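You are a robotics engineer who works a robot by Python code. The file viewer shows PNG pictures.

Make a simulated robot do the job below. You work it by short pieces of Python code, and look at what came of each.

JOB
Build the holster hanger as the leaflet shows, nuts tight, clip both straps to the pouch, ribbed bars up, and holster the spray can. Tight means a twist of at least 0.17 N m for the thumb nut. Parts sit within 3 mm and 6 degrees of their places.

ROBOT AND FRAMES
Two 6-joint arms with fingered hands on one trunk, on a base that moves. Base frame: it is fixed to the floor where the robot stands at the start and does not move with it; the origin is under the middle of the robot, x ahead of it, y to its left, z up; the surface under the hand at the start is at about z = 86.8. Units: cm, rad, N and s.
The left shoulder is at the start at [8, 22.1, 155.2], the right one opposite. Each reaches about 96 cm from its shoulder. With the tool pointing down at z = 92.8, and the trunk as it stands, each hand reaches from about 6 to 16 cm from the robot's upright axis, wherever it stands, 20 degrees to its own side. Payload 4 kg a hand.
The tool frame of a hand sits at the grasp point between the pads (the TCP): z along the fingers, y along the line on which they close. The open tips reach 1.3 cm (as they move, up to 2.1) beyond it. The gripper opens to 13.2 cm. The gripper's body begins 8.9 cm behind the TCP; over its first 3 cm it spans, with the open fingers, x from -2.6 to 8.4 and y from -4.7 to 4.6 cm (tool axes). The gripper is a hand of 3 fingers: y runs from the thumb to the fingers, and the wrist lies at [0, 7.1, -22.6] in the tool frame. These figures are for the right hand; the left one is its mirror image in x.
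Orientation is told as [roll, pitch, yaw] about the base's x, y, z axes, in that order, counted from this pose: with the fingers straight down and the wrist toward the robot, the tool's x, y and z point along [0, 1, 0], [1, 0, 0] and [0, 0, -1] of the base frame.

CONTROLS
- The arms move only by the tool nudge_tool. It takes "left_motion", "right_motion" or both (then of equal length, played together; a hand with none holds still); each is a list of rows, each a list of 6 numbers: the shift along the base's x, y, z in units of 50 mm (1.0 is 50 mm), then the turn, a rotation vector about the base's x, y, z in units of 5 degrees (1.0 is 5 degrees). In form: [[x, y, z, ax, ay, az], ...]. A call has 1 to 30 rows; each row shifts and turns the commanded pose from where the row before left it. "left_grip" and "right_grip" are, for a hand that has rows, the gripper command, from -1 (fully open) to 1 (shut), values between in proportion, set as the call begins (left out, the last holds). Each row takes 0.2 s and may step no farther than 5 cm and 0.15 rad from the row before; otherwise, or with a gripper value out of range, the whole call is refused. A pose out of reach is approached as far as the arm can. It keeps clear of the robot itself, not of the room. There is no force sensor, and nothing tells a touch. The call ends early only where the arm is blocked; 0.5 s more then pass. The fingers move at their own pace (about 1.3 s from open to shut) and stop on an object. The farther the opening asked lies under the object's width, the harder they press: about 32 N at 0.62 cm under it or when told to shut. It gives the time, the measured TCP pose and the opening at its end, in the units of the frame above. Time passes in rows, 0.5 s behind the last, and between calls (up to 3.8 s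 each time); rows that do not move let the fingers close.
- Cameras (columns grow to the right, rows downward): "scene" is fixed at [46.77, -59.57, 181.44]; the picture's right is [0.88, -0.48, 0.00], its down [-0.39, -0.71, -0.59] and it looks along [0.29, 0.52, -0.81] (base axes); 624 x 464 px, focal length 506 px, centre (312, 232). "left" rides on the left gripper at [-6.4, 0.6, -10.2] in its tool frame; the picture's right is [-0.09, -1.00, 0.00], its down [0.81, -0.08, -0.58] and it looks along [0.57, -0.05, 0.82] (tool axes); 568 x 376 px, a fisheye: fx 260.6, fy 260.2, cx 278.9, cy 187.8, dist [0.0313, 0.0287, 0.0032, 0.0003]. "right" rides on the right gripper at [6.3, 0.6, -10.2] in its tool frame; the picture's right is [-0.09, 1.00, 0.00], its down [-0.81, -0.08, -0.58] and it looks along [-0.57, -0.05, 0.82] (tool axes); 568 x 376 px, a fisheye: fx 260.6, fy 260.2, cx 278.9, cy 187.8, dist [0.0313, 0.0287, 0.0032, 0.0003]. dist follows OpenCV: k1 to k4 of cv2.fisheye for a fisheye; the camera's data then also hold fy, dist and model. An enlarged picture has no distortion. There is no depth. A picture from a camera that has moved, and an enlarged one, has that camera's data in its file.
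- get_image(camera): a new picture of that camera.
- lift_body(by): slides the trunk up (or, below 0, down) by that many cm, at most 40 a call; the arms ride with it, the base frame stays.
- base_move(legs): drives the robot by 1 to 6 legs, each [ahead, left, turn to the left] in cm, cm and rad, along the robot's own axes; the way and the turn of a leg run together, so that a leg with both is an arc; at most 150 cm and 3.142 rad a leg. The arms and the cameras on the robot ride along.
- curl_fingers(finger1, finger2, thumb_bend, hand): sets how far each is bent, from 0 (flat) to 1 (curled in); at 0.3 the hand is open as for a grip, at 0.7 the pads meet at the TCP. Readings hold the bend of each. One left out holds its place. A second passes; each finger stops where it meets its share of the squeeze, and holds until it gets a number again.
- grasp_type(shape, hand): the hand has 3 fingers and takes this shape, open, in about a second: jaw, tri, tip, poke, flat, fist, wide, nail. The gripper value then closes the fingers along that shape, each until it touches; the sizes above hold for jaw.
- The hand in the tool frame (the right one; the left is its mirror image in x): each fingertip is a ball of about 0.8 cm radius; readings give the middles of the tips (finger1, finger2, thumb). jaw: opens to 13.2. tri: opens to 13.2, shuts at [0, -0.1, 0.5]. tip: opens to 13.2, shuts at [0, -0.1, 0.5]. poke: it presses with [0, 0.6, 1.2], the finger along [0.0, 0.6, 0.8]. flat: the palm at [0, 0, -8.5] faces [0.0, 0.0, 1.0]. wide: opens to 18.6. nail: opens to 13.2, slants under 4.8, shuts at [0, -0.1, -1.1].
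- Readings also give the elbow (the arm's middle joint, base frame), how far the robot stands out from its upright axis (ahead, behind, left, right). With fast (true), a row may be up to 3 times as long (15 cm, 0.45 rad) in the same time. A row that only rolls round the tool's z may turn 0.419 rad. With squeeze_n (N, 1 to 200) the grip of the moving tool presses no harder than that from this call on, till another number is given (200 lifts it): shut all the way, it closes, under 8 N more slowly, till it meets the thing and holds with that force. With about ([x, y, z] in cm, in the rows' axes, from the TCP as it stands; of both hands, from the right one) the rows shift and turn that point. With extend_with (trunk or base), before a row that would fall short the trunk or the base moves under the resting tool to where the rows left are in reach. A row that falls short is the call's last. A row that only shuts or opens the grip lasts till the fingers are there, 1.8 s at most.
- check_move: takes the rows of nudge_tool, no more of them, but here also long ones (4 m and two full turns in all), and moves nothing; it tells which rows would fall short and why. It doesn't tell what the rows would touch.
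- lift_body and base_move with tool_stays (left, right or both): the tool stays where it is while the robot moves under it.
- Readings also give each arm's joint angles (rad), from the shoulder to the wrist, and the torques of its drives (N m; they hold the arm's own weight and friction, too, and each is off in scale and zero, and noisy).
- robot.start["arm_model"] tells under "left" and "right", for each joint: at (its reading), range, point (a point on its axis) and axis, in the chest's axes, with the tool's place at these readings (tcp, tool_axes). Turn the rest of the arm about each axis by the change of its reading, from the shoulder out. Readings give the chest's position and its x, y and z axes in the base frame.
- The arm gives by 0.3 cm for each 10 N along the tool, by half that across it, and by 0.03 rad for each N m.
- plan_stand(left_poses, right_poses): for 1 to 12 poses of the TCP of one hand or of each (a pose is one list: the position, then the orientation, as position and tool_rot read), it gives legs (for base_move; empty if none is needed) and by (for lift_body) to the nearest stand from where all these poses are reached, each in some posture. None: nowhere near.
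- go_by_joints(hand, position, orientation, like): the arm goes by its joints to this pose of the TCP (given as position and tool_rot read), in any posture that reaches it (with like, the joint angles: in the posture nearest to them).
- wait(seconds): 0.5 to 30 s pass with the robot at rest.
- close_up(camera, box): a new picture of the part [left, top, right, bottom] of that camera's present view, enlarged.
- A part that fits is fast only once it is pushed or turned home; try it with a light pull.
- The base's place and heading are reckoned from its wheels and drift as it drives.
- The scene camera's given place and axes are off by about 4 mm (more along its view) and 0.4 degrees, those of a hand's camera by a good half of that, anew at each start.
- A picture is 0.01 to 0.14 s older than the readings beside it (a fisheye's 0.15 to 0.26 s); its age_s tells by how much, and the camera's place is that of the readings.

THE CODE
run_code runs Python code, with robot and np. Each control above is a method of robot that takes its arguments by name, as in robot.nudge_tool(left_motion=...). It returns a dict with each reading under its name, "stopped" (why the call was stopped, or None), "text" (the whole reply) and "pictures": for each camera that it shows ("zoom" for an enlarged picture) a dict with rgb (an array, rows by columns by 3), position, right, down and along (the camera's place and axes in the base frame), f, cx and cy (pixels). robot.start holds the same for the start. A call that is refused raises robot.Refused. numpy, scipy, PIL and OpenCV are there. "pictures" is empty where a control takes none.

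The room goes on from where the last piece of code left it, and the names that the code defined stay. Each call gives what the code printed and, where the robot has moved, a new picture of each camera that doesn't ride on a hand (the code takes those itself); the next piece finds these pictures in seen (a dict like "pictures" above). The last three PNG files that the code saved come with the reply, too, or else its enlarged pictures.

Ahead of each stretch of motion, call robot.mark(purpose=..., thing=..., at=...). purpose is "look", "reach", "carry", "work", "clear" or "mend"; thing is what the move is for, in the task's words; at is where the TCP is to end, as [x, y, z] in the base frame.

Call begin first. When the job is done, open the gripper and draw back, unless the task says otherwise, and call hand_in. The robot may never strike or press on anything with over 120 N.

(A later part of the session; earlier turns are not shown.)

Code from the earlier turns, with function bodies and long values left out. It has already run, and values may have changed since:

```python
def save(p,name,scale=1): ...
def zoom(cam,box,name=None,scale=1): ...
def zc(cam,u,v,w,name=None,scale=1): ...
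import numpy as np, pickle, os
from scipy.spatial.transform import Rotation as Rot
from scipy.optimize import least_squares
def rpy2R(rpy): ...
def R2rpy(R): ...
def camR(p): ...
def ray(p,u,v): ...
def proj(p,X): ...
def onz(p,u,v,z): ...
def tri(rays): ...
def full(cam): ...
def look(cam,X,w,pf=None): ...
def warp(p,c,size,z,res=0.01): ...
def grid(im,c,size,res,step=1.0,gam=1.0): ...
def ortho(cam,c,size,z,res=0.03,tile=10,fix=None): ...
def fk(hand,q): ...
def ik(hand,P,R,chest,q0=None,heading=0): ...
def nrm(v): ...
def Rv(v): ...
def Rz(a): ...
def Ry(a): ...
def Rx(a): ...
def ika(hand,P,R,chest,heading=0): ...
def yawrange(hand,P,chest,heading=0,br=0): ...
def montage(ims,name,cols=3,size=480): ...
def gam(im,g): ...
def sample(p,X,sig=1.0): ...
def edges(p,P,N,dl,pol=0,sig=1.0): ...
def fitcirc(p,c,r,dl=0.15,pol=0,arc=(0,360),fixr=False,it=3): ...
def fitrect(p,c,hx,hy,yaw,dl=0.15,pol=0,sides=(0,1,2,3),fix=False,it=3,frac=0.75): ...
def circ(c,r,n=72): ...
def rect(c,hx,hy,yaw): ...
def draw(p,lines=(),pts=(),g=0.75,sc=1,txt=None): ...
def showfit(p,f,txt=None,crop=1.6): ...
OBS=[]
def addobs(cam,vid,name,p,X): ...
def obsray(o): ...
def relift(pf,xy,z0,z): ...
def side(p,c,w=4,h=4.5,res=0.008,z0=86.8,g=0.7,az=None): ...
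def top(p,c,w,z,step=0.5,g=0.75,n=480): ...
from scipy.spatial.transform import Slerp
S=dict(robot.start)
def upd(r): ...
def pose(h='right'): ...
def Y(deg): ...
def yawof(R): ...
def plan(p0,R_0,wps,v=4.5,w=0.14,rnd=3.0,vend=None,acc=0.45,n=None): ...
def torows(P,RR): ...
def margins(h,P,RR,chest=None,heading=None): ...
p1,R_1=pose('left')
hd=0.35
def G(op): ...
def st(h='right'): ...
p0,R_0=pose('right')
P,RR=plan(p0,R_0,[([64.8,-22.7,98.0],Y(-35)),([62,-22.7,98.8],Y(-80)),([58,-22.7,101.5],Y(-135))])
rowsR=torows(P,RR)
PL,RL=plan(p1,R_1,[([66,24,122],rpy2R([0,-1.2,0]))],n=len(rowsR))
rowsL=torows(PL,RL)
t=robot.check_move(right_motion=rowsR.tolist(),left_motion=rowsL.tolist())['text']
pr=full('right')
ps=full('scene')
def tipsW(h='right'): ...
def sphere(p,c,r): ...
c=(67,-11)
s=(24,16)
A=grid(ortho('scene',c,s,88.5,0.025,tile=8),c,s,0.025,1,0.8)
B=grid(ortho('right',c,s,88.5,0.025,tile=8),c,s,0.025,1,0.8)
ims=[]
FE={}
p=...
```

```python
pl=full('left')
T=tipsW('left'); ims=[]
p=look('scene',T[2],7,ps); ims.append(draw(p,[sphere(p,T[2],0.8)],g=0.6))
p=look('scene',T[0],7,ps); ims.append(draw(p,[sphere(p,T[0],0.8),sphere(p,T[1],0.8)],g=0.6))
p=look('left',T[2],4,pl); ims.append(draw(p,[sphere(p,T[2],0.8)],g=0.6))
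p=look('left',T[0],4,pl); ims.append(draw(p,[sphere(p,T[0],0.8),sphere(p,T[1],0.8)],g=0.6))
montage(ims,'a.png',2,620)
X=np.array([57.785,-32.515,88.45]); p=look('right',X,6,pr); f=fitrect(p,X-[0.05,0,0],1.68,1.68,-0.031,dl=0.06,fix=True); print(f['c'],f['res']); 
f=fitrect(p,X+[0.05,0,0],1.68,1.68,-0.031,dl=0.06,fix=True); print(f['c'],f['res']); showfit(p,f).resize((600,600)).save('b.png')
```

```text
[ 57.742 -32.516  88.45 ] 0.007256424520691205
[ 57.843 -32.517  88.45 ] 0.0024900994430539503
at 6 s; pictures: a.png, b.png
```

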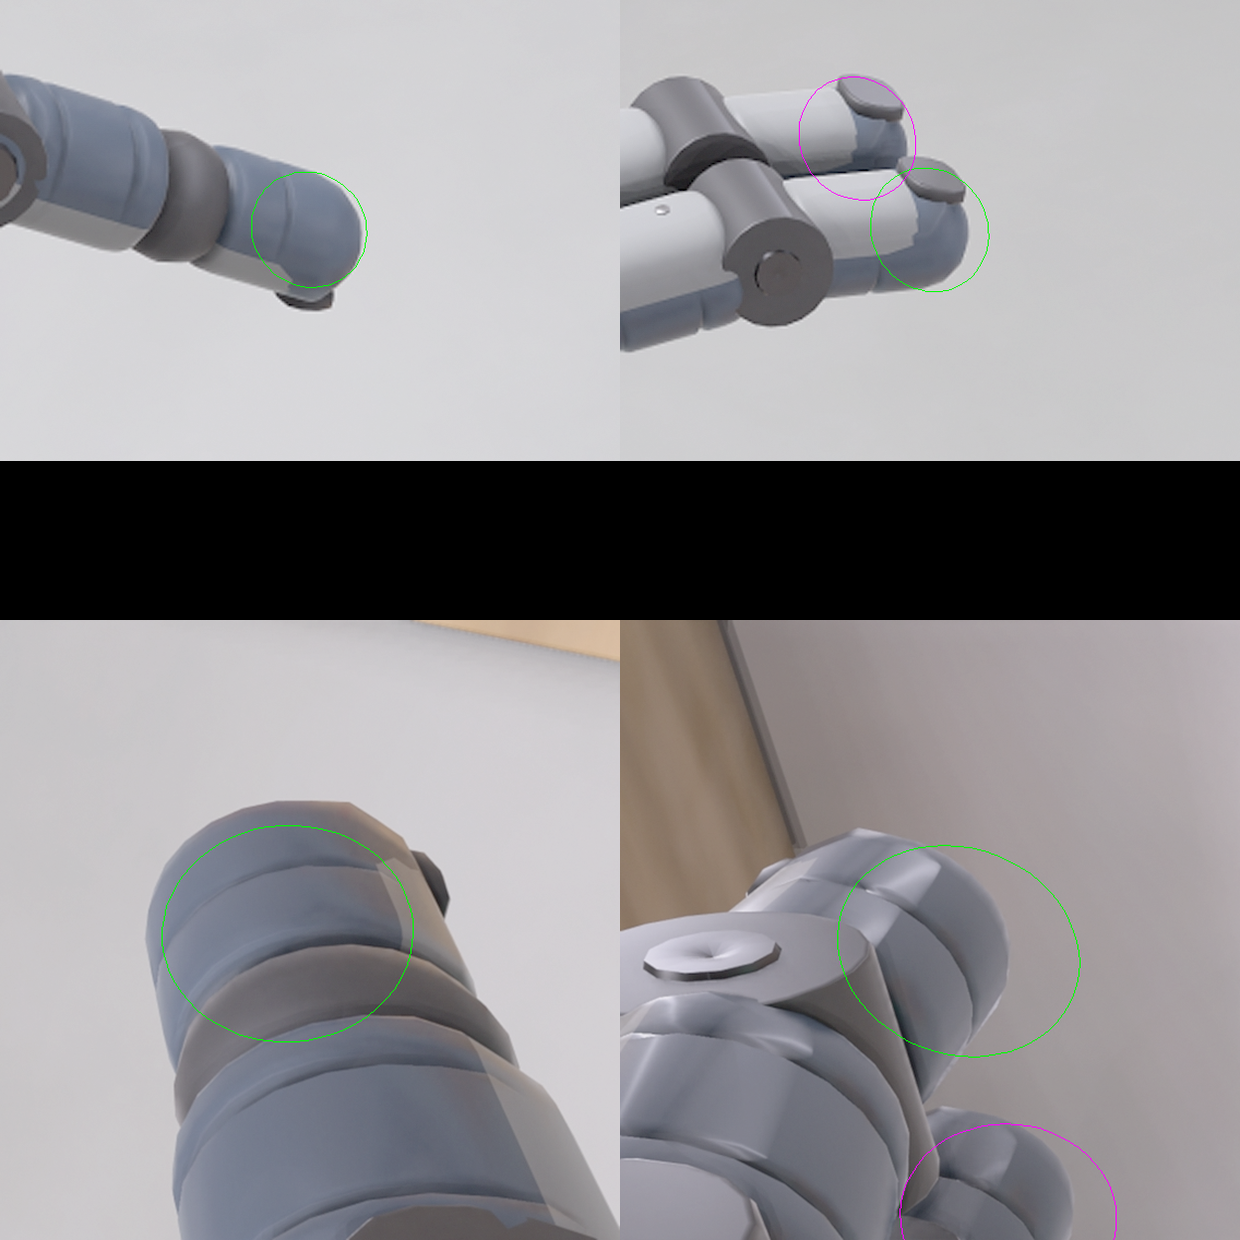

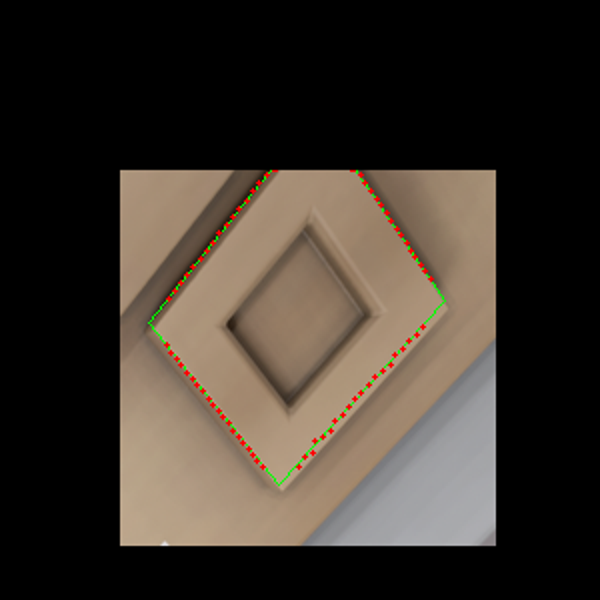

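```python
addobs('right',1,'pF',p,[57.74,-32.516,88.45])
CAL={c:np.zeros(6) for c in ('scene','left','right')}; DR=np.zeros(3); FIRST=2
GROUPS=[['s1','s2','s3','s4'],['pL','pB','pF','pR'],['w1','w2','w3','w4'],['n1','n2','n3','n4'],['sp1','sp2'],['h1','h2','h3','h4'],['hS1','hS2','hB1','hB2'],['tS1','tS2'],['tB1','tB2']]
ZP={}
def campose(cam,vid,pos,R,cal,dr):
    c=cal[cam]; pos=pos+R@c[:3]; R=R@Rv(c[3:])
    if cam=='scene' or vid<FIRST:
        Q=Rz(dr[2]); pos=Q@(pos-[70,-10,0])+[70+dr[0],-10+dr[1],0]; R=Q@R
    return pos,R
def BA(drift=False,verbose=True):
    global DR
    names=sorted({o[2] for o in OBS}); views=sorted({(o[0],o[1]) for o in OBS if o[0]!='scene'}); cams=list(CAL)
    X0=[]
    for n in names:
        rs=[(lambda pr_:(pr_[0],pr_[1]@o[5]))(campose(o[0],o[1],o[3],o[4],CAL,DR)) for o in OBS if o[2]==n]
        if len(rs)>1: X0.append(tri(rs)[0])
        else: o,d=rs[0]; X0.append(o+d*(88-o[2])/d[2])
    X0=np.array(X0); nv=len(views)
    oi=np.array([names.index(o[2]) for o in OBS]); vi=np.array([views.index((o[0],o[1])) if o[0]!='scene' else nv for o in OBS]); ci=np.array([cams.index(o[0]) for o in OBS])
    OP=np.array([o[3] for o in OBS]); OR=np.array([o[4] for o in OBS]); OD=np.array([o[5] for o in OBS]); old=np.array([o[0]=='scene' or o[1]<FIRST for o in OBS])
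    sg=np.array([0.025 if o[2][0] in 'swn' else 0.015 for o in OBS])
    def f(x):
        C=x[:18].reshape(3,6); dr=x[18:21]; V=np.r_[x[21:21+6*nv].reshape(nv,6),np.zeros((1,6))]; X=x[21+6*nv:].reshape(-1,3)
        c=C[ci]; pos=OP+np.einsum('nij,nj->ni',OR,c[:,:3]); d=np.einsum('nij,nj->ni',OR,Rot.from_rotvec(c[:,3:]).apply(OD))
        pos=pos+V[vi,:3]; d=Rot.from_rotvec(V[vi,3:]).apply(d)
        Q=Rz(dr[2]); pos[old]=(pos[old]-[70,-10,0])@Q.T+[70+dr[0],-10+dr[1],0]; d[old]=d[old]@Q.T
        e=np.cross(X[oi]-pos,d)/sg[:,None]
        pri=[C[0,:3]/0.4,C[0,3:]/0.006,C[1:,:3].ravel()/0.25,C[1:,3:].ravel()/0.004,dr/(np.array([2,2,0.05]) if drift else 1e-4),V[:-1,:3].ravel()/0.03,V[:-1,3:].ravel()/0.0012,(X[:,2]-X0[:,2])/5]
        for g in GROUPS:
            k=[names.index(n) for n in g if n in names]
            if len(k)>1: pri.append((X[k,2]-X[k,2].mean())/0.01)
        for n,(z,s_) in ZP.items():
            if n in names: pri.append([(X[names.index(n),2]-z)/s_])
        return np.r_[e.ravel(),np.concatenate(pri)]
    x0=np.r_[np.concatenate([CAL[c] for c in cams]),DR,np.zeros(6*nv),X0.ravel()]
    s=least_squares(f,x0,loss='soft_l1',f_scale=2,x_scale='jac')
    cov=np.sqrt(np.diag(np.linalg.inv(s.jac.T@s.jac)))
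    for k,c in enumerate(cams): CAL[c]=s.x[6*k:6*k+6]
    DR=s.x[18:21]; X=s.x[21+6*nv:].reshape(-1,3); V=s.x[21:21+6*nv].reshape(nv,6)
    for n,x in zip(names,X): FE[n]=x
    e=np.linalg.norm(s.fun[:3*len(OBS)].reshape(-1,3),axis=1)*sg
    if verbose:
        for k,c in enumerate(cams): print(c,CAL[c][:3],np.degrees(CAL[c][3:]),'+-',cov[6*k:6*k+3],np.degrees(cov[6*k+3:6*k+6]))
        print('drift',DR,'rms',np.sqrt((e**2).mean()).round(3),'worst',[(OBS[i][:3],e[i].round(3)) for i in np.argsort(-e)[:4]])
        for v,x in zip(views,V): print(' view',v,x[:3],np.degrees(x[3:]).round(2))
        for k,n in enumerate(names): print(' ',n,X[k],cov[21+6*nv+3*k:24+6*nv+3*k])
BA()
robot.mark(purpose='reach',thing='silver bolt',at=[73.5,12.9,90])
# one arc that ends at (14, 11), turned 0.35
th=0.35; ch=np.array([14.25,10.9]); leg=Rz(-th/2)[:2,:2]@ch*(th/2)/np.sin(th/2); print(leg)
r=upd(robot.base_move(legs=[[float(leg[0]),float(leg[1]),th]])); print(r['text'])
save(full('right'),'a.png',2)
```

```text
scene [-0.084 -0.042 -0.043] [-0.038  0.033  0.181] +- [0.254 0.28  0.36 ] [0.146 0.145 0.153]
left [ 0.213  0.157 -0.051] [-0.039  0.08   0.033] +- [0.146 0.173 0.246] [0.216 0.181 0.176]
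right [-0.093  0.081  0.1  ] [-0.062 -0.262 -0.062] +- [0.063 0.147 0.179] [0.111 0.144 0.144]
drift [ 0. -0. -0.] rms 0.007 worst [(('scene', 0, 'n2'), np.float64(0.021)), (('left', 0, 'n2'), np.float64(0.02)), (('right', 0, 'pF'), np.float64(0.012)), (('scene', 0, 'n1'), np.float64(0.011))]
 view ('left', 0) [-0.003  0.001  0.   ] [0.   0.01 0.  ]
 view ('right', 0) [ 0.001 -0.003  0.008] [-0.01  0.02  0.01]
 view ('right', 1) [ 0.003  0.001 -0.009] [-0.   -0.01 -0.02]
  h1 [87.81  21.055 88.695] [0.179 0.25  0.255]
  n1 [71.887 22.713 88.629] [0.139 0.252 0.255]
  n2 [72.584 18.898 88.628] [0.133 0.236 0.254]
  pB [ 68.921 -32.599  88.521] [0.064 0.072 0.306]
  pF [ 57.811 -32.234  88.518] [0.048 0.067 0.306]
  pL [ 68.626 -23.846  88.521] [0.054 0.041 0.306]
  pR [ 68.019 -41.317  88.522] [0.075 0.112 0.306]
  s1 [ 56.646 -19.671  87.682] [0.043 0.04  0.312]
  s2 [ 75.694 -20.309  87.682] [0.092 0.053 0.312]
  s3 [ 74.83  -45.323  87.681] [0.108 0.138 0.312]
  s4 [ 55.796 -44.667  87.681] [0.086 0.147 0.312]
  sp1 [80.618 19.868 87.922] [0.156 0.243 0.258]
  tS1 [73.353 12.941 90.249] [0.123 0.212 0.241]
  w1 [75.168 26.601 88.074] [0.154 0.269 0.252]
  w2 [76.148 22.222 88.074] [0.147 0.25  0.252]
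  w3 [77.127 17.844 88.074] [0.141 0.234 0.252]
  w4 [78.107 13.468 88.074] [0.136 0.219 0.252]
[16.012  8.295]
time_s: 8.6
left_position: [68.23, 55.56, 122.27]
left_tool_rot: [-0.006, -1.201, 0.348]
left_opening: 13.18
left_shape: jaw
left_bend: [0.3, 0.3, 0.3]
left_fingertips: [[-1.15, 7.33, 0.6], [1.19, 7.43, 0.43], [0.08, -7.51, 0.39]]
left_joint angles: [0.051, 0.166, 0.0, 2.073, 0.028, -1.735, -0.04]
left_joint torques: [-1.08, 12.42, 1.65, 5.8, 0.0, 0.83, 0.09]
left_elbow: [23.45, 38.3, 118.61]
right_position: [76.31, 8.75, 101.62]
right_tool_rot: [-0.005, -0.001, -2.011]
right_opening: 2.68
right_shape: tri
right_bend: [0.62, 0.62, 0.62]
right_fingertips: [[1.13, 2.12, 0.5], [-1.19, 2.09, 0.52], [-0.09, -2.18, 0.39]]
right_joint angles: [0.129, 0.19, 0.0, 1.641, 0.546, -1.391, 2.248]
right_joint torques: [0.12, 13.56, -0.27, 6.78, 0.25, 0.51, -0.3]
right_elbow: [39.75, -5.1, 118.75]
trunk travel left (down, up): [-80.5, 3.5]
robot x, y, heading: [14.56, 11.41, 0.344]
stands out: [69.9, 29.0, 29.5, 33.9]
chest position: [14.59, 10.98, 155.19]
chest axes: [[0.9423, 0.3349, -0.0017], [-0.3349, 0.9423, 0.0005], [0.0018, 0.0001, 1.0]]
at 9 s; pictures: scene, a.png
```

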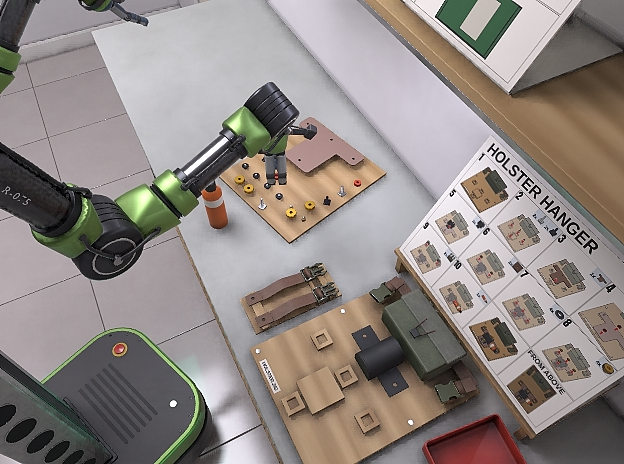

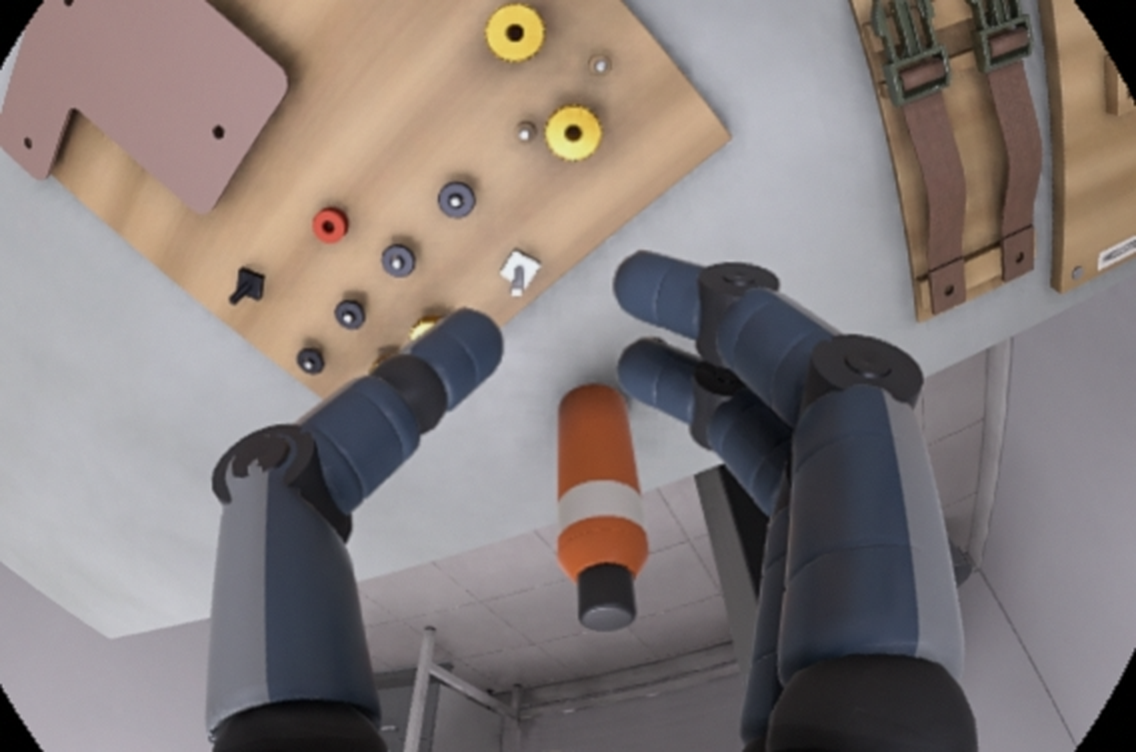

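```python
VID=2
def fixp(p,cam):
    q=dict(p); q['pos0']=np.array(p['position'],float); U,_,Vt=np.linalg.svd(camR(p)); q['R0']=U@Vt
    pos,R=campose(cam,VID,q['pos0'],q['R0'],CAL,DR); q['position']=pos; q['right'],q['down'],q['along']=R.T; return q
_F={}
def F(cam):
    k=(cam,S['time_s'])
    if k not in _F: _F.clear() if len(_F)>8 else None; _F[k]=full(cam)
    return _F[k]
def LK(cam,X,w):
    pf=F(cam); q=fixp(pf,cam); X=np.array(X,float); u,v=proj(q,X)[0]
    px=w/np.linalg.norm(X-q['position'])*pf['f']; W,H=pf['rgb'].shape[1],pf['rgb'].shape[0]
    if not(-px/3<u<W+px/3 and -px/3<v<H+px/3): return None
    hw,hh=(px/2*624/464,px/2) if cam=='scene' else (px/2,px/2)
    return fixp(zoom(cam,[max(0,u-hw),max(0,v-hh),min(W,u+hw),min(H,v+hh)]),cam)
def OR(cam,c,s,z,res=0.03,tile=8,step=1,g=0.8): return grid(ortho(cam,c,s,z,res,tile,fix=lambda p:fixp(p,cam)),c,s,res,step,g)
c=(85,18); s=(34,34)
OR('right',c,s,88.2,0.034,step=2).save('a.png'); OR('scene',c,s,88.2,0.034,step=2).save('b.png')
```

```text
at 9 s; pictures: a.png, b.png
```

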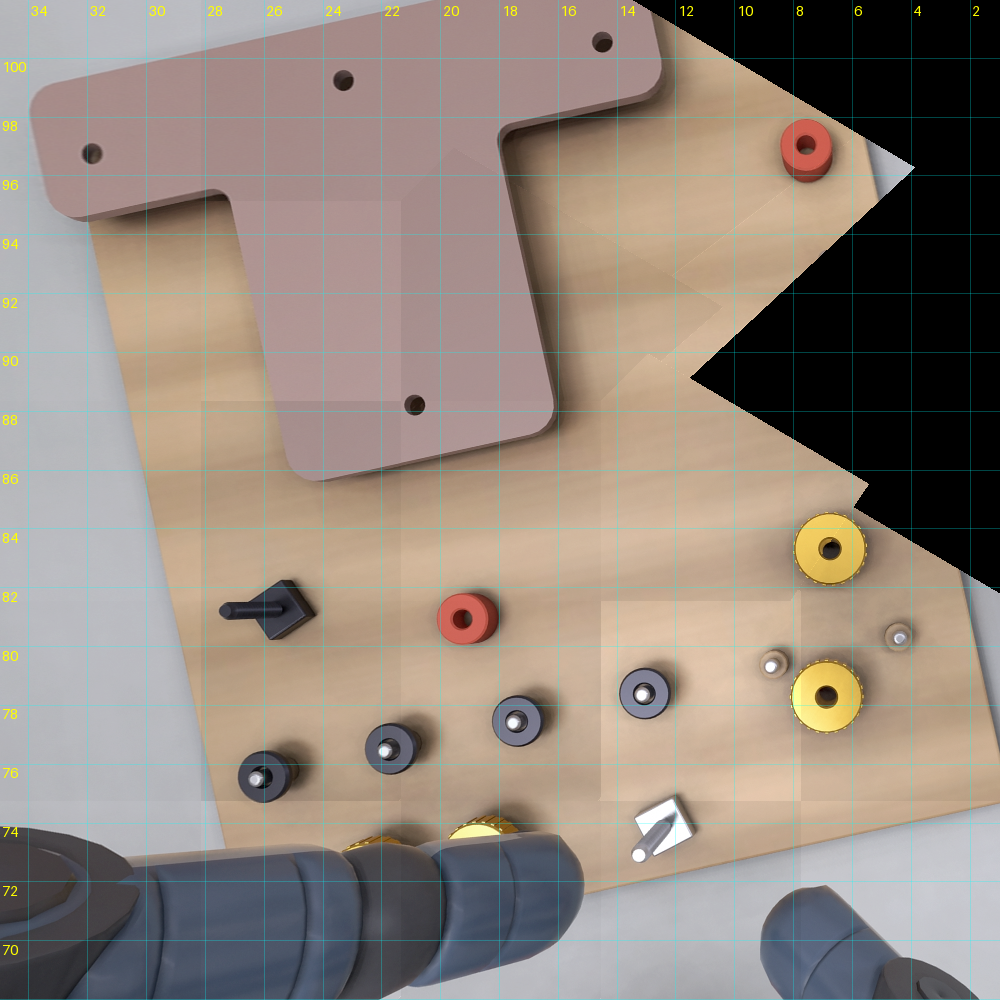

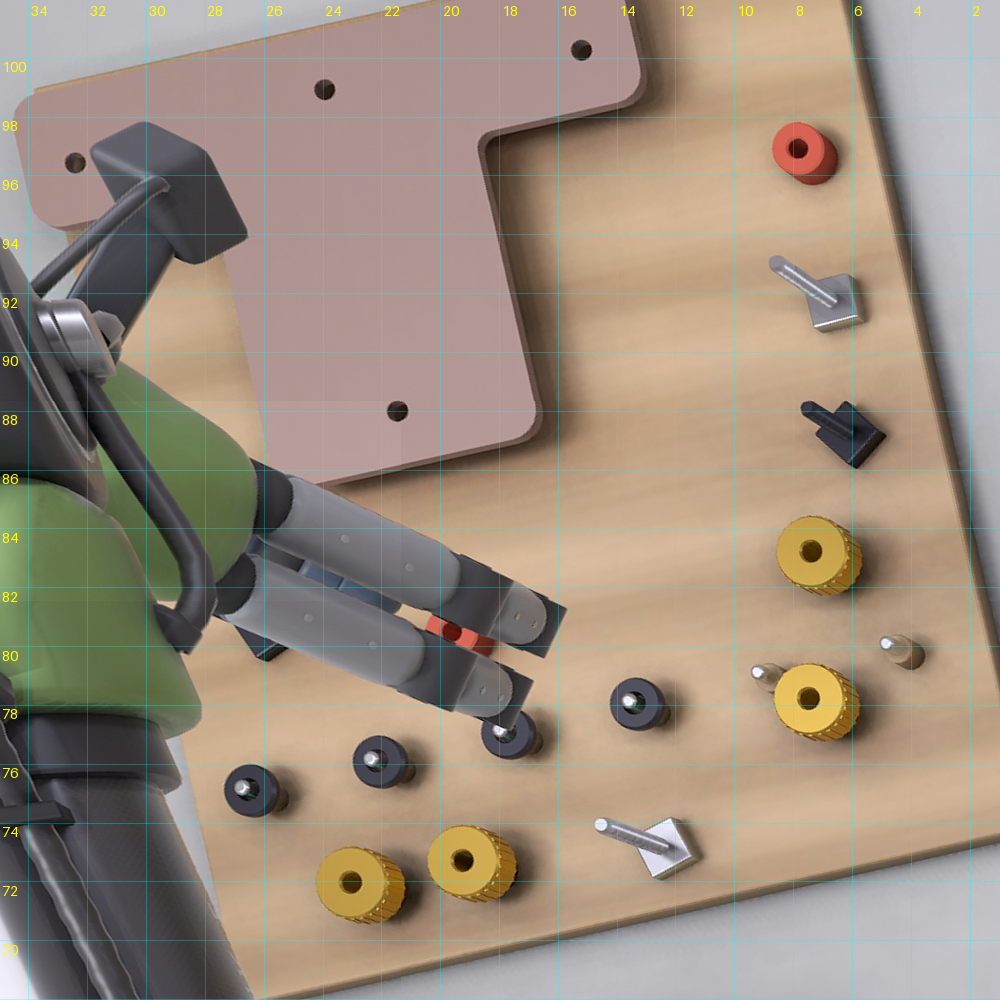

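```python
RAD={'w':0.885,'n':1.155,'sp':0.885,'h':0.342,'tS':0.197,'tB':0.197,'s':0.455}
def meas(cam,n,X=None,dl=0.12,add=True,ims=None,r=None,**kw):
    X=np.array(FE[n] if X is None else X,float)
    if n[0]=='p' or n[:2] in('hS','hB'):
        hw=1.68 if n[0]=='p' else 0.775
        p=LK(cam,X,hw*3.6)
        if p is None: return None
        f=fitrect(p,X,hw,hw,YAW.get(n,JY),dl=dl,**kw); s='%.3f %.3f yaw %.1f'%(f['hx'],f['hy'],np.degrees(f['yaw']))
    else:
        r=r or RAD[n.rstrip('0123456789')]; p=LK(cam,X,max(2.5,r*3.5))
        if p is None: return None
        f=fitcirc(p,X,r,dl=dl,**kw); s='r %.3f'%f['r']
    print(cam,n,f['c'],'d',f['c']-FE[n] if n in FE else '',s,'res %.3f'%f['res'])
    if ims is not None: ims.append(showfit(p,f,cam+' '+n,1.4))
    if add: addobs(cam,VID if cam!='scene' else 0,n,p,f['c'])
    f['p']=p; return f
YAW={'hS1':0.45,'hB1':0.6,'hS2':0.15,'hB2':0.85}; JY=-0.031
ims=[]
def rl(cam,xy,z0,z): return relift(fixp(F(cam),cam),xy,z0,z)
for n,xy,z in [('w1',(75.57,26.0),88.1),('w2',(76.55,21.72),88.1),('w3',(77.5,17.4),88.1),('w4',(78.4,13.05),88.1),('sp1',(80.95,19.25),88.0),('sp2',(97.08,7.55),88.0),('n3',(78.3,6.85),88.65),('n4',(83.32,6.75),88.65),('h1',(88.22,20.88),88.75),('h2',(99.25,23.3),88.75),('h3',(96.77,31.85),88.75),('h4',(100.56,14.5),88.75),('tS1',(72.88,13.25),90.25)]:
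    meas('right',n,rl('right',xy,88.2,z),ims=ims,dl=0.08)
for n,xy,z in [('sp2',(96.93,7.85),88.0),('n3',(78.23,7.47),88.65),('n4',(83.23,7.4),88.65),('h2',(98.95,23.93),88.75),('h3',(96.47,32.4),88.75),('h4',(100.3,15.2),88.75),('tS2',(93.05,8.6),90.25)]:
    meas('scene',n,rl('scene',xy,88.2,z),ims=ims,dl=0.08)
montage(ims,'a.png',5,300)
BA(True)
```

```text
right w1 [75.559 26.118 88.1  ] d [ 0.392 -0.483  0.026] r 0.886 res 0.002
right w2 [76.508 21.782 88.1  ] d [ 0.361 -0.44   0.026] r 0.885 res 0.002
right w3 [77.459 17.443 88.1  ] d [ 0.332 -0.401  0.026] r 0.884 res 0.002
right w4 [78.412 13.101 88.1  ] d [ 0.305 -0.368  0.026] r 0.883 res 0.001
right sp1 [80.942 19.39  88.   ] d [ 0.325 -0.478  0.078] r 0.884 res 0.002
right n3 [78.365  6.874 88.65 ] d  r 1.145 res 0.001
right n4 [83.316  6.757 88.65 ] d  r 1.145 res 0.001
right h1 [88.076 20.538 88.75 ] d [ 0.266 -0.517  0.055] r 0.348 res 0.002
right h2 [98.856 22.904 88.75 ] d  r 0.350 res 0.001
right h3 [96.425 31.247 88.75 ] d  r 0.349 res 0.001
right tS1 [73.69  12.607 90.25 ] d [ 0.336 -0.335  0.001] r 0.199 res 0.001
scene sp2 [97.046  7.994 88.   ] d  r 0.893 res 0.004
scene n3 [78.098  7.194 88.65 ] d  r 1.152 res 0.004
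scene n4 [83.09   7.119 88.65 ] d  r 1.163 res 0.008
scene h2 [98.647 23.463 88.75 ] d  r 0.344 res 0.004
scene h3 [96.154 31.884 88.75 ] d  r 0.341 res 0.006
scene h4 [99.97  14.784 88.75 ] d  r 0.346 res 0.005
scene tS2 [92.012  7.074 90.25 ] d  r 0.283 res 0.009
scene [-0.101 -0.146  0.038] [-0.079  0.04   0.194] +- [0.207 0.226 0.328] [0.116 0.126 0.137]
left [0.226 0.153 0.055] [-0.039  0.07  -0.003] +- [0.142 0.162 0.185] [0.203 0.174 0.162]
right [-0.088  0.128  0.037] [-0.085 -0.289 -0.063] +- [0.057 0.114 0.142] [0.099 0.13  0.139]
drift [ 0.099 -0.313 -0.006] rms 0.006 worst [(('scene', 0, 'n2'), np.float64(0.024)), (('left', 0, 'n2'), np.float64(0.022)), (('right', 0, 's1'), np.float64(0.012)), (('scene', 0, 'n1'), np.float64(0.011))]
 view ('left', 0) [-0.003  0.002 -0.001] [0.   0.01 0.  ]
 view ('right', 0) [ 0.001 -0.003  0.008] [-0.01  0.01  0.01]
 view ('right', 1) [ 0.003  0.    -0.01 ] [-0.   -0.01 -0.02]
 view ('right', 2) [-0.     0.     0.002] [0.01 0.   0.  ]
  h1 [88.133 20.695 88.619] [0.074 0.077 0.222]
  h2 [99.015 23.08  88.619] [0.113 0.1   0.223]
  h3 [96.569 31.514 88.619] [0.116 0.124 0.223]
  h4 [100.285  14.389  88.619] [0.111 0.091 0.223]
  n1 [72.213 22.429 88.586] [0.072 0.085 0.219]
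  n2 [72.887 18.616 88.584] [0.067 0.073 0.219]
  n3 [78.335  6.897 88.585] [0.058 0.059 0.219]
  n4 [83.321  6.781 88.586] [0.06  0.06  0.219]
  pB [ 68.867 -32.888  88.64 ] [0.166 0.195 0.223]
  pF [ 57.779 -32.453  88.638] [0.178 0.202 0.223]
  pL [ 68.628 -24.148  88.64 ] [0.142 0.165 0.223]
  pR [ 67.913 -41.585  88.642] [0.192 0.228 0.223]
  s1 [ 56.694 -19.904  87.801] [0.15  0.164 0.228]
  s2 [ 75.705 -20.662  87.801] [0.132 0.151 0.228]
  s3 [ 74.688 -45.629  87.8  ] [0.204 0.241 0.228]
  s4 [ 55.685 -44.864  87.8  ] [0.218 0.26  0.228]
  sp1 [80.929 19.545 87.854] [0.062 0.072 0.225]
  sp2 [97.327  7.628 87.854] [0.105 0.092 0.225]
  tS1 [73.625 12.669 90.189] [0.06  0.058 0.212]
  tS2 [92.244  6.682 90.189] [0.084 0.077 0.213]
  w1 [75.513 26.295 88.019] [0.073 0.093 0.221]
  w2 [76.468 21.918 88.019] [0.065 0.077 0.221]
  w3 [77.423 17.542 88.019] [0.059 0.065 0.22 ]
  w4 [78.379 13.166 88.019] [0.056 0.057 0.22 ]
at 9 s; pictures: a.png
```

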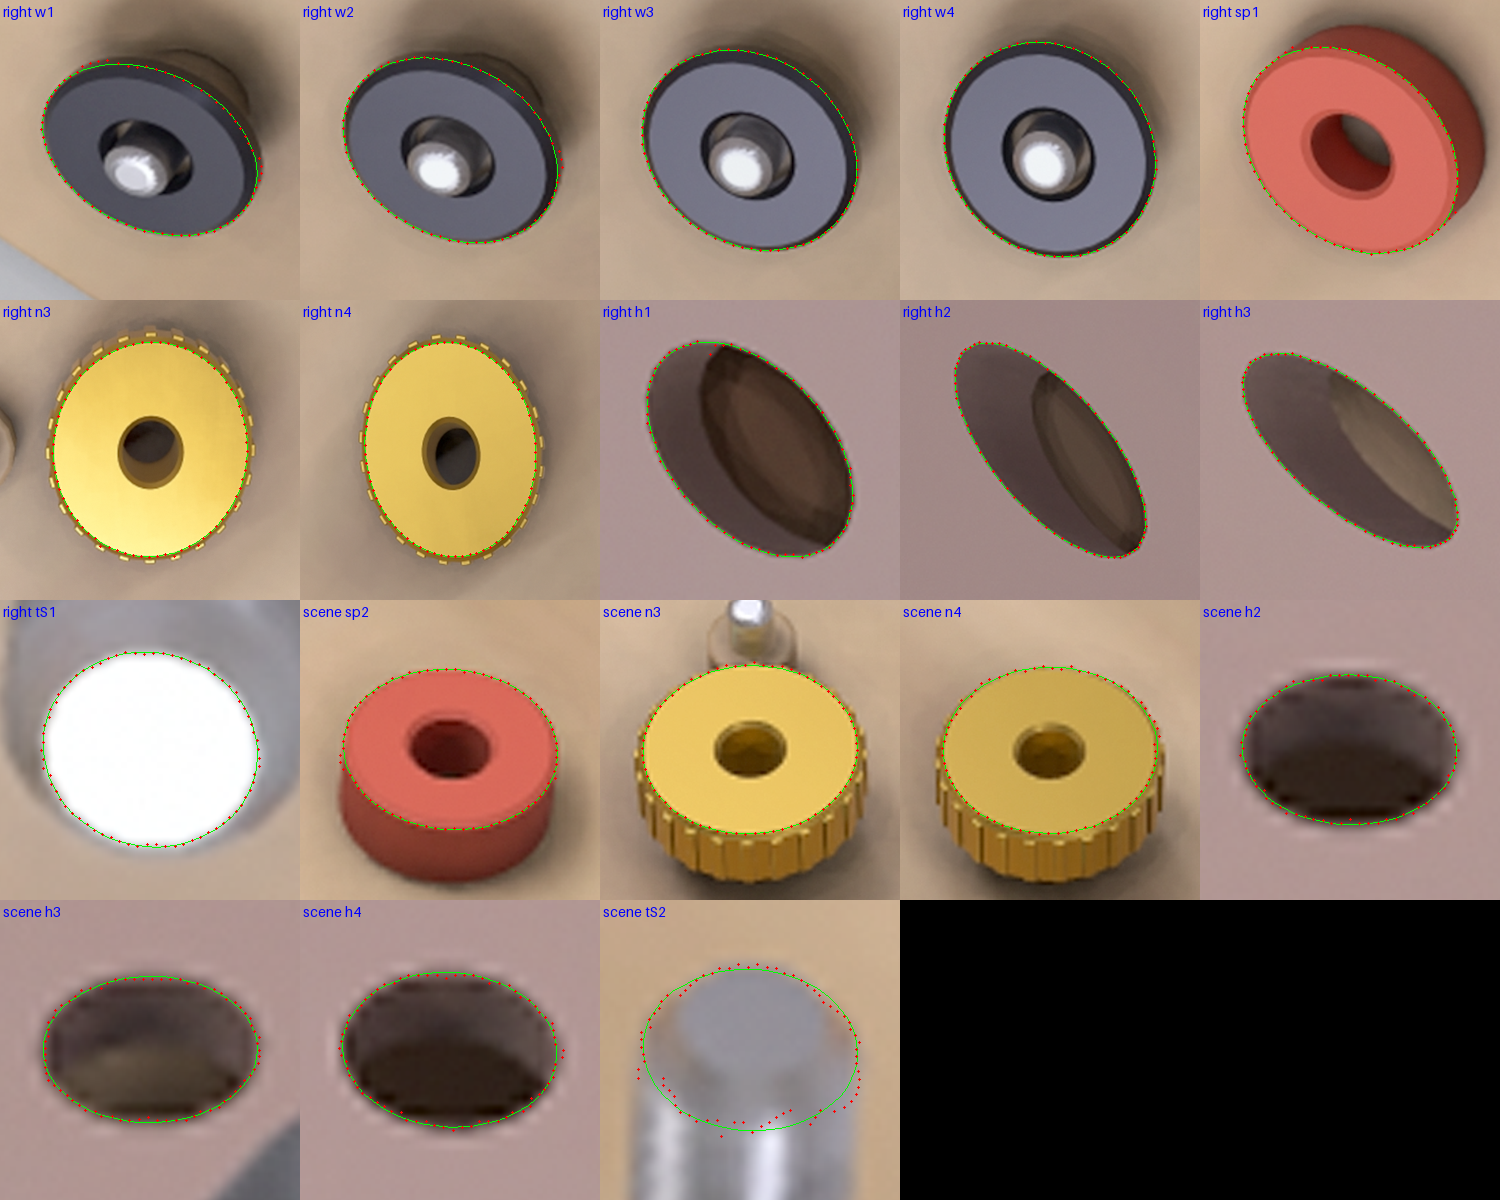

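```python
OBS[:]=[o for o in OBS if o[2]!='tS2']
q=fixp(F('scene'),'scene')
ims=[]
for uv,z in [((290.5,241.5),87.05),((386.5,172.5),87.05),((478,391),87.7)]:
    X=onz(q,*uv,z); print(X); ims.append(side(LK('scene',X,5),X,3,3,0.006,z0=z-2))
X=FE['pL']+Rz(-0.037)@np.array([-1.68,-1.68,0]); ims.append(side(LK('scene',X,5),X,3,3,0.006,z0=86.5))
X=np.array([61.3,13.5,87]); ims.append(side(LK('scene',X+[0,0,7],16),X,12,17,0.034,z0=84.5))
montage(ims[:4],'a.png',2,500); ims[4].save('b.png')
ims=[]
for n,X in [('hS1',[73.625,12.67,87.55]),('hB1',[81.15,25.8,87.55]),('hS2',[92.2,6.65,87.55]),('hB2',[87.85,6.25,87.55])]:
    for cam in ('scene','right'):
        p=LK(cam,X,4)
        if p is not None: ims.append(top(p,X,3,87.55,0.5,n=360))
montage(ims,'c.png',4,360)
```

```text
[74.749  0.575 87.05 ]
[105.879   7.421  87.05 ]
[ 88.987 -47.172  87.7  ]
at 9 s; pictures: a.png, b.png, c.png
```

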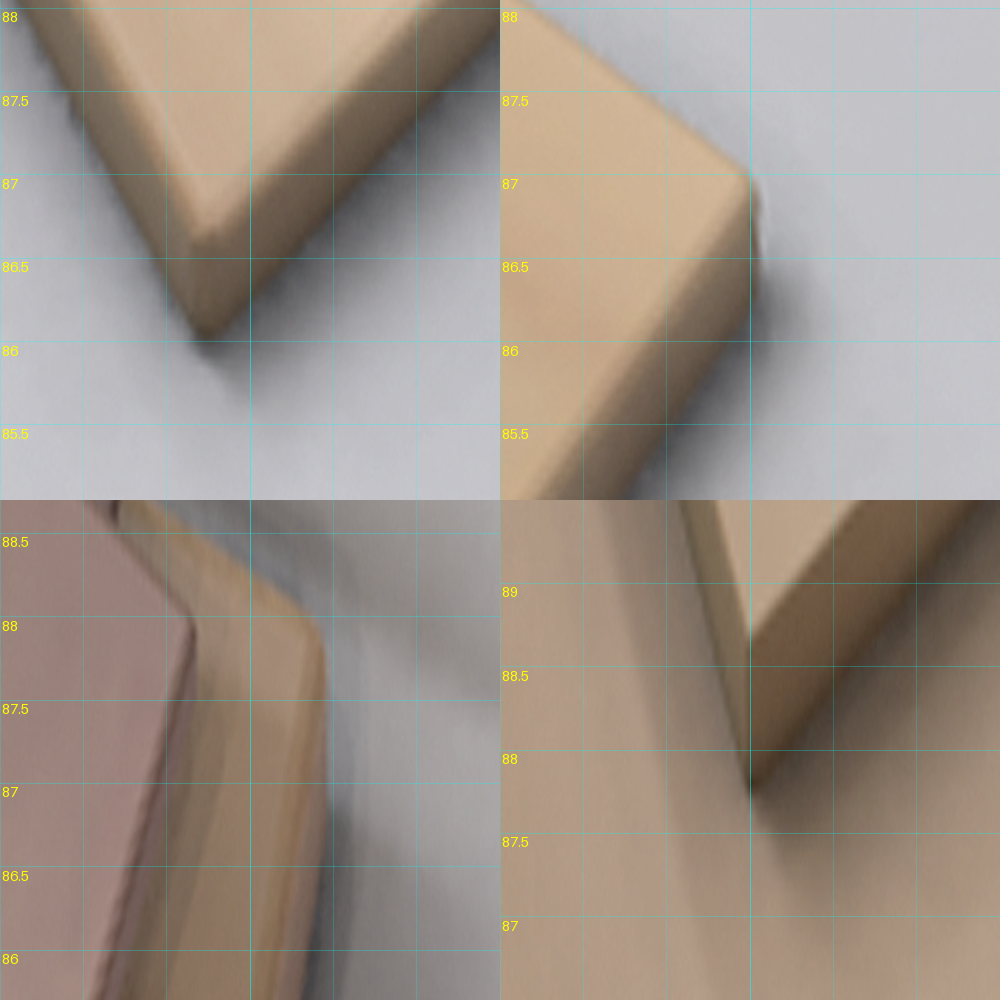

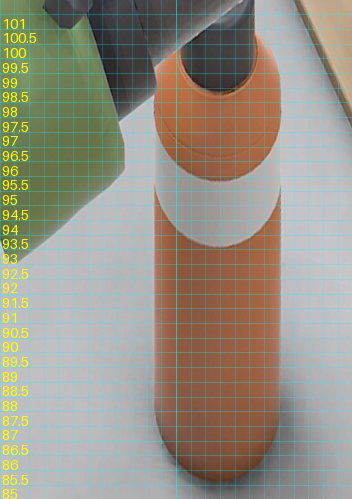

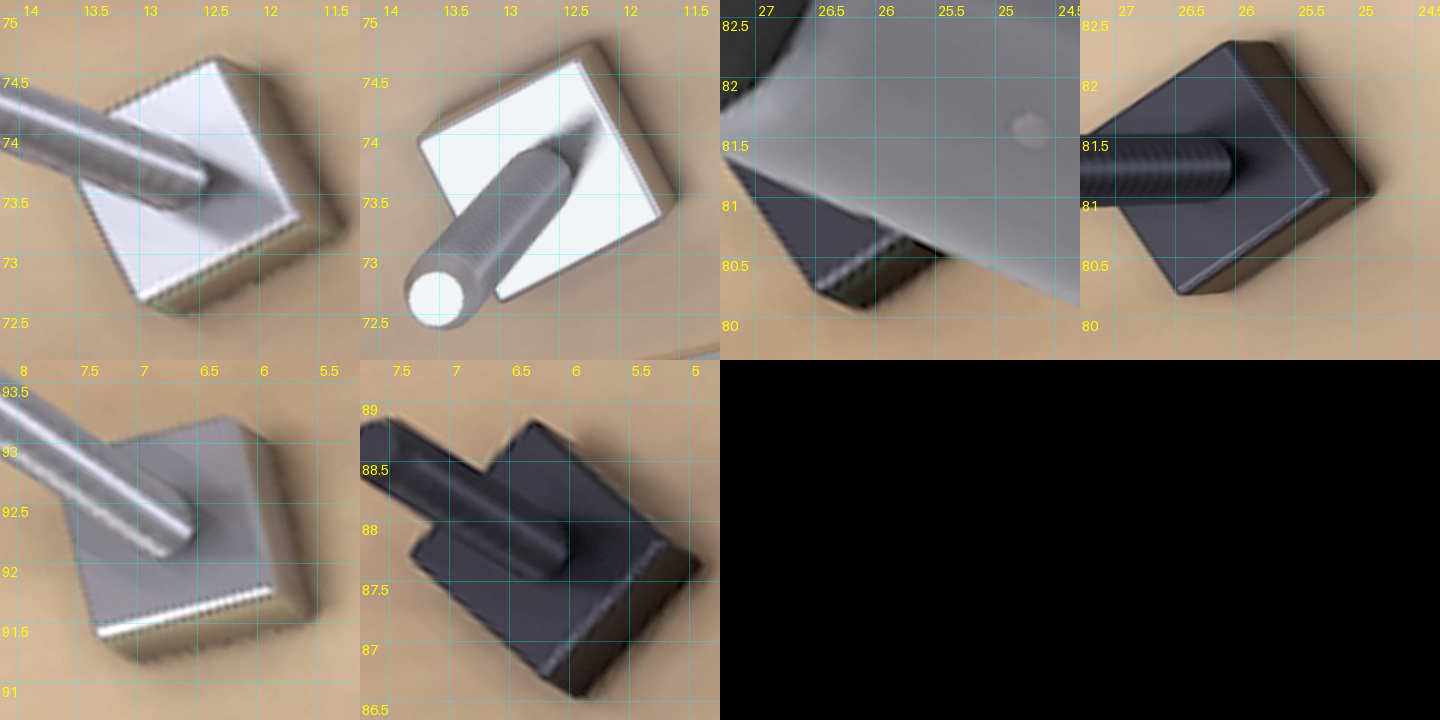

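```python
T=tipsW(); p0,R_0=pose(); ims=[]
for k,(r_,arc) in enumerate([(0.78,(95,260)),(0.78,(100,260)),(0.88,(-125,45))]):
    p=LK('right',T[k],3.2); c=T[k].copy(); r=r_
    for it,dl in enumerate((0.25,0.12,0.06)):
        d=nrm(c-p['position']); a=nrm(p['right']-d*(d@p['right'])); b=np.cross(d,a); t=np.radians(np.linspace(*arc,50)); N=np.outer(np.cos(t),a)+np.outer(np.sin(t),b)
        E,w=edges(p,c+r*N,N,dl); e=np.c_[(E-c)@a,(E-c)@b]
        s=least_squares(lambda x:np.hypot(e[:,0]-x[0],e[:,1]-x[1])-x[2],[0,0,r],loss='cauchy',f_scale=0.02); c=c+s.x[0]*a+s.x[1]*b; r=s.x[2]
    print(k,'r',round(r,3),'right,down',(c-T[k])@a,(c-T[k])@b,'tool',(c-p0)@R_0, S['right_fingertips'][k])
    ims.append(draw(p,[sphere(p,T[k],r_),sphere(p,c,r)],[E],g=0.6))
montage(ims,'a.png',3,480)
for n,X in [('hS1',[73.625,12.67,87.55]),('hB1',[81.25,26.25,87.55])]:
    meas('right',n,X,dl=0.08)
for n,X in [('hS1',[73.625,12.67,87.55]),('hS2',[92.3,6.8,87.55]),('hB2',[87.8,6.25,87.55])]:
    meas('scene',n,X,dl=0.08)
```

```text
0 r 0.821 right,down -0.004950512409190834 0.038751988827430514 tool [1.095 2.112 0.484] [1.13, 2.12, 0.5]
1 r 0.822 right,down 0.03748375201366864 0.062433241159621976 tool [-1.241  2.123  0.48 ] [-1.19, 2.09, 0.52]
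2 r 0.907 right,down -0.09058480300566724 0.0015304215559388656 tool [-0.075 -2.268  0.376] [-0.09, -2.18, 0.39]
right hS1 [73.628 12.662 87.55 ] d  0.739 0.757 yaw 28.0 res 0.003
right hB1 [81.246 26.28  87.55 ] d  0.770 0.767 yaw 34.5 res 0.004
scene hS1 [73.615 12.688 87.55 ] d  0.750 0.737 yaw 28.1 res 0.004
scene hS2 [92.323  6.775 87.55 ] d  0.773 0.799 yaw 14.4 res 0.005
scene hB2 [87.784  6.266 87.55 ] d  0.771 0.786 yaw 47.7 res 0.005
at 9 s; pictures: a.png
```

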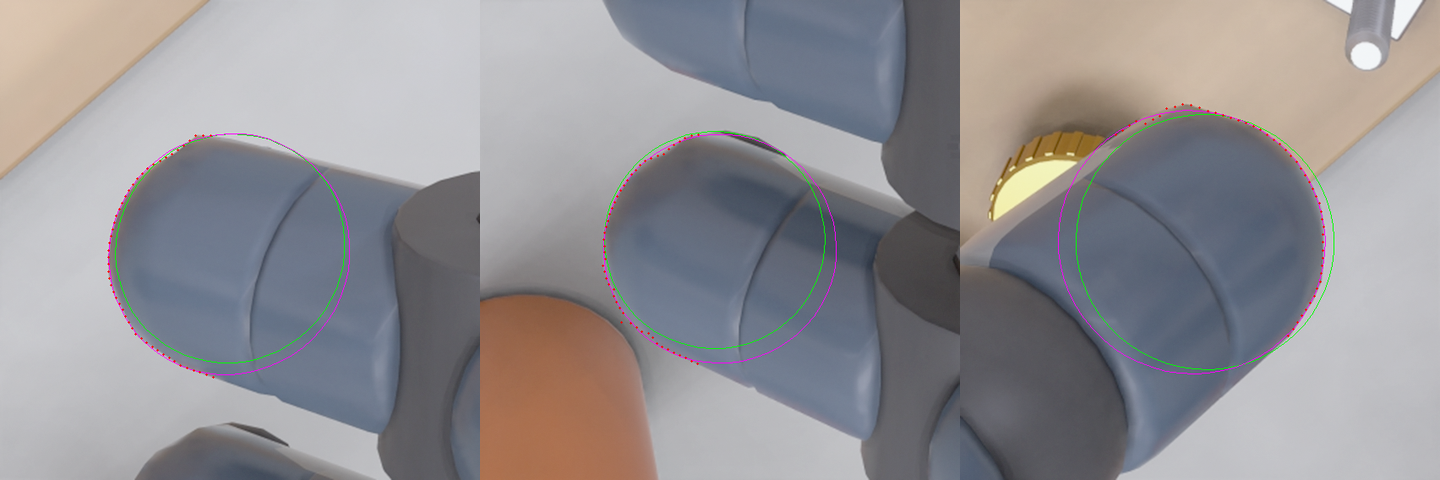

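```python
YAW.update(hS1=np.radians(28),hB1=np.radians(34.5),hS2=np.radians(14.4),hB2=np.radians(47.7))
BA(True,False)
qs=fixp(F('scene'),'scene'); qr=fixp(F('right'),'right')
ps0=fixp(robot.start['pictures']['scene'],'scene')
Xc,e=tri([ray(ps0,208.5,182),ray(qr,304,307)]); print(Xc,e)
p=LK('right',Xc-[0,0,6],20); draw(p,[circ(Xc,1.2),circ([Xc[0],Xc[1],86.5],2.1),circ([Xc[0],Xc[1],98.3],2.1)],sc=1.5).save('a.png')
# leaflet stand corners and the shelf, from the scene camera and the first right picture
for uv in [(395,252),(491,135),(530,437),(400,270),(622,270),(350,0),(622,235)]:
    print(uv,[onz(qs,*uv,z) for z in (86.5,95,105,120)])
pr0=robot.start['pictures'].get('right'); print(robot.start['pictures'].keys())
save(F('left'),'b.png',2)
```

```text
[ 62.787  14.306 100.479] [0.05220507426794004, 0.05220507426792265]
(395, 252) [array([ 94.102, -13.26 ,  86.5  ]), array([ 89.848, -17.405,  95.   ]), array([ 84.844, -22.281, 105.   ]), array([ 77.336, -29.595, 120.   ])]
(491, 135) [array([138.565,   5.269,  86.5  ]), array([130.332,  -0.533,  95.   ]), array([120.647,  -7.36 , 105.   ]), array([106.118, -17.601, 120.   ])]
(530, 437) [array([ 92.174, -58.035,  86.5  ]), array([ 88.093, -58.173,  95.   ]), array([ 83.291, -58.335, 105.   ]), array([ 76.088, -58.579, 120.   ])]
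(400, 270) [array([ 92.312, -17.731,  86.5  ]), array([ 88.219, -21.475,  95.   ]), array([ 83.402, -25.881, 105.   ]), array([ 76.178, -32.489, 120.   ])]
(622, 270) [array([134.84 , -41.799,  86.5  ]), array([126.94, -43.39,  95.  ]), array([117.646, -45.261, 105.   ]), array([103.706, -48.069, 120.   ])]
(350, 0) [array([141.441,  81.683,  86.5  ]), array([132.95 ,  69.042,  95.   ]), array([122.962,  54.17 , 105.   ]), array([107.979,  31.863, 120.   ])]
(622, 235) [array([142.494, -35.217,  86.5  ]), array([133.91 , -37.397,  95.   ]), array([123.81 , -39.961, 105.   ]), array([108.661, -43.808, 120.   ])]
dict_keys(['scene', 'right', 'left'])
at 9 s; pictures: a.png, b.png
```

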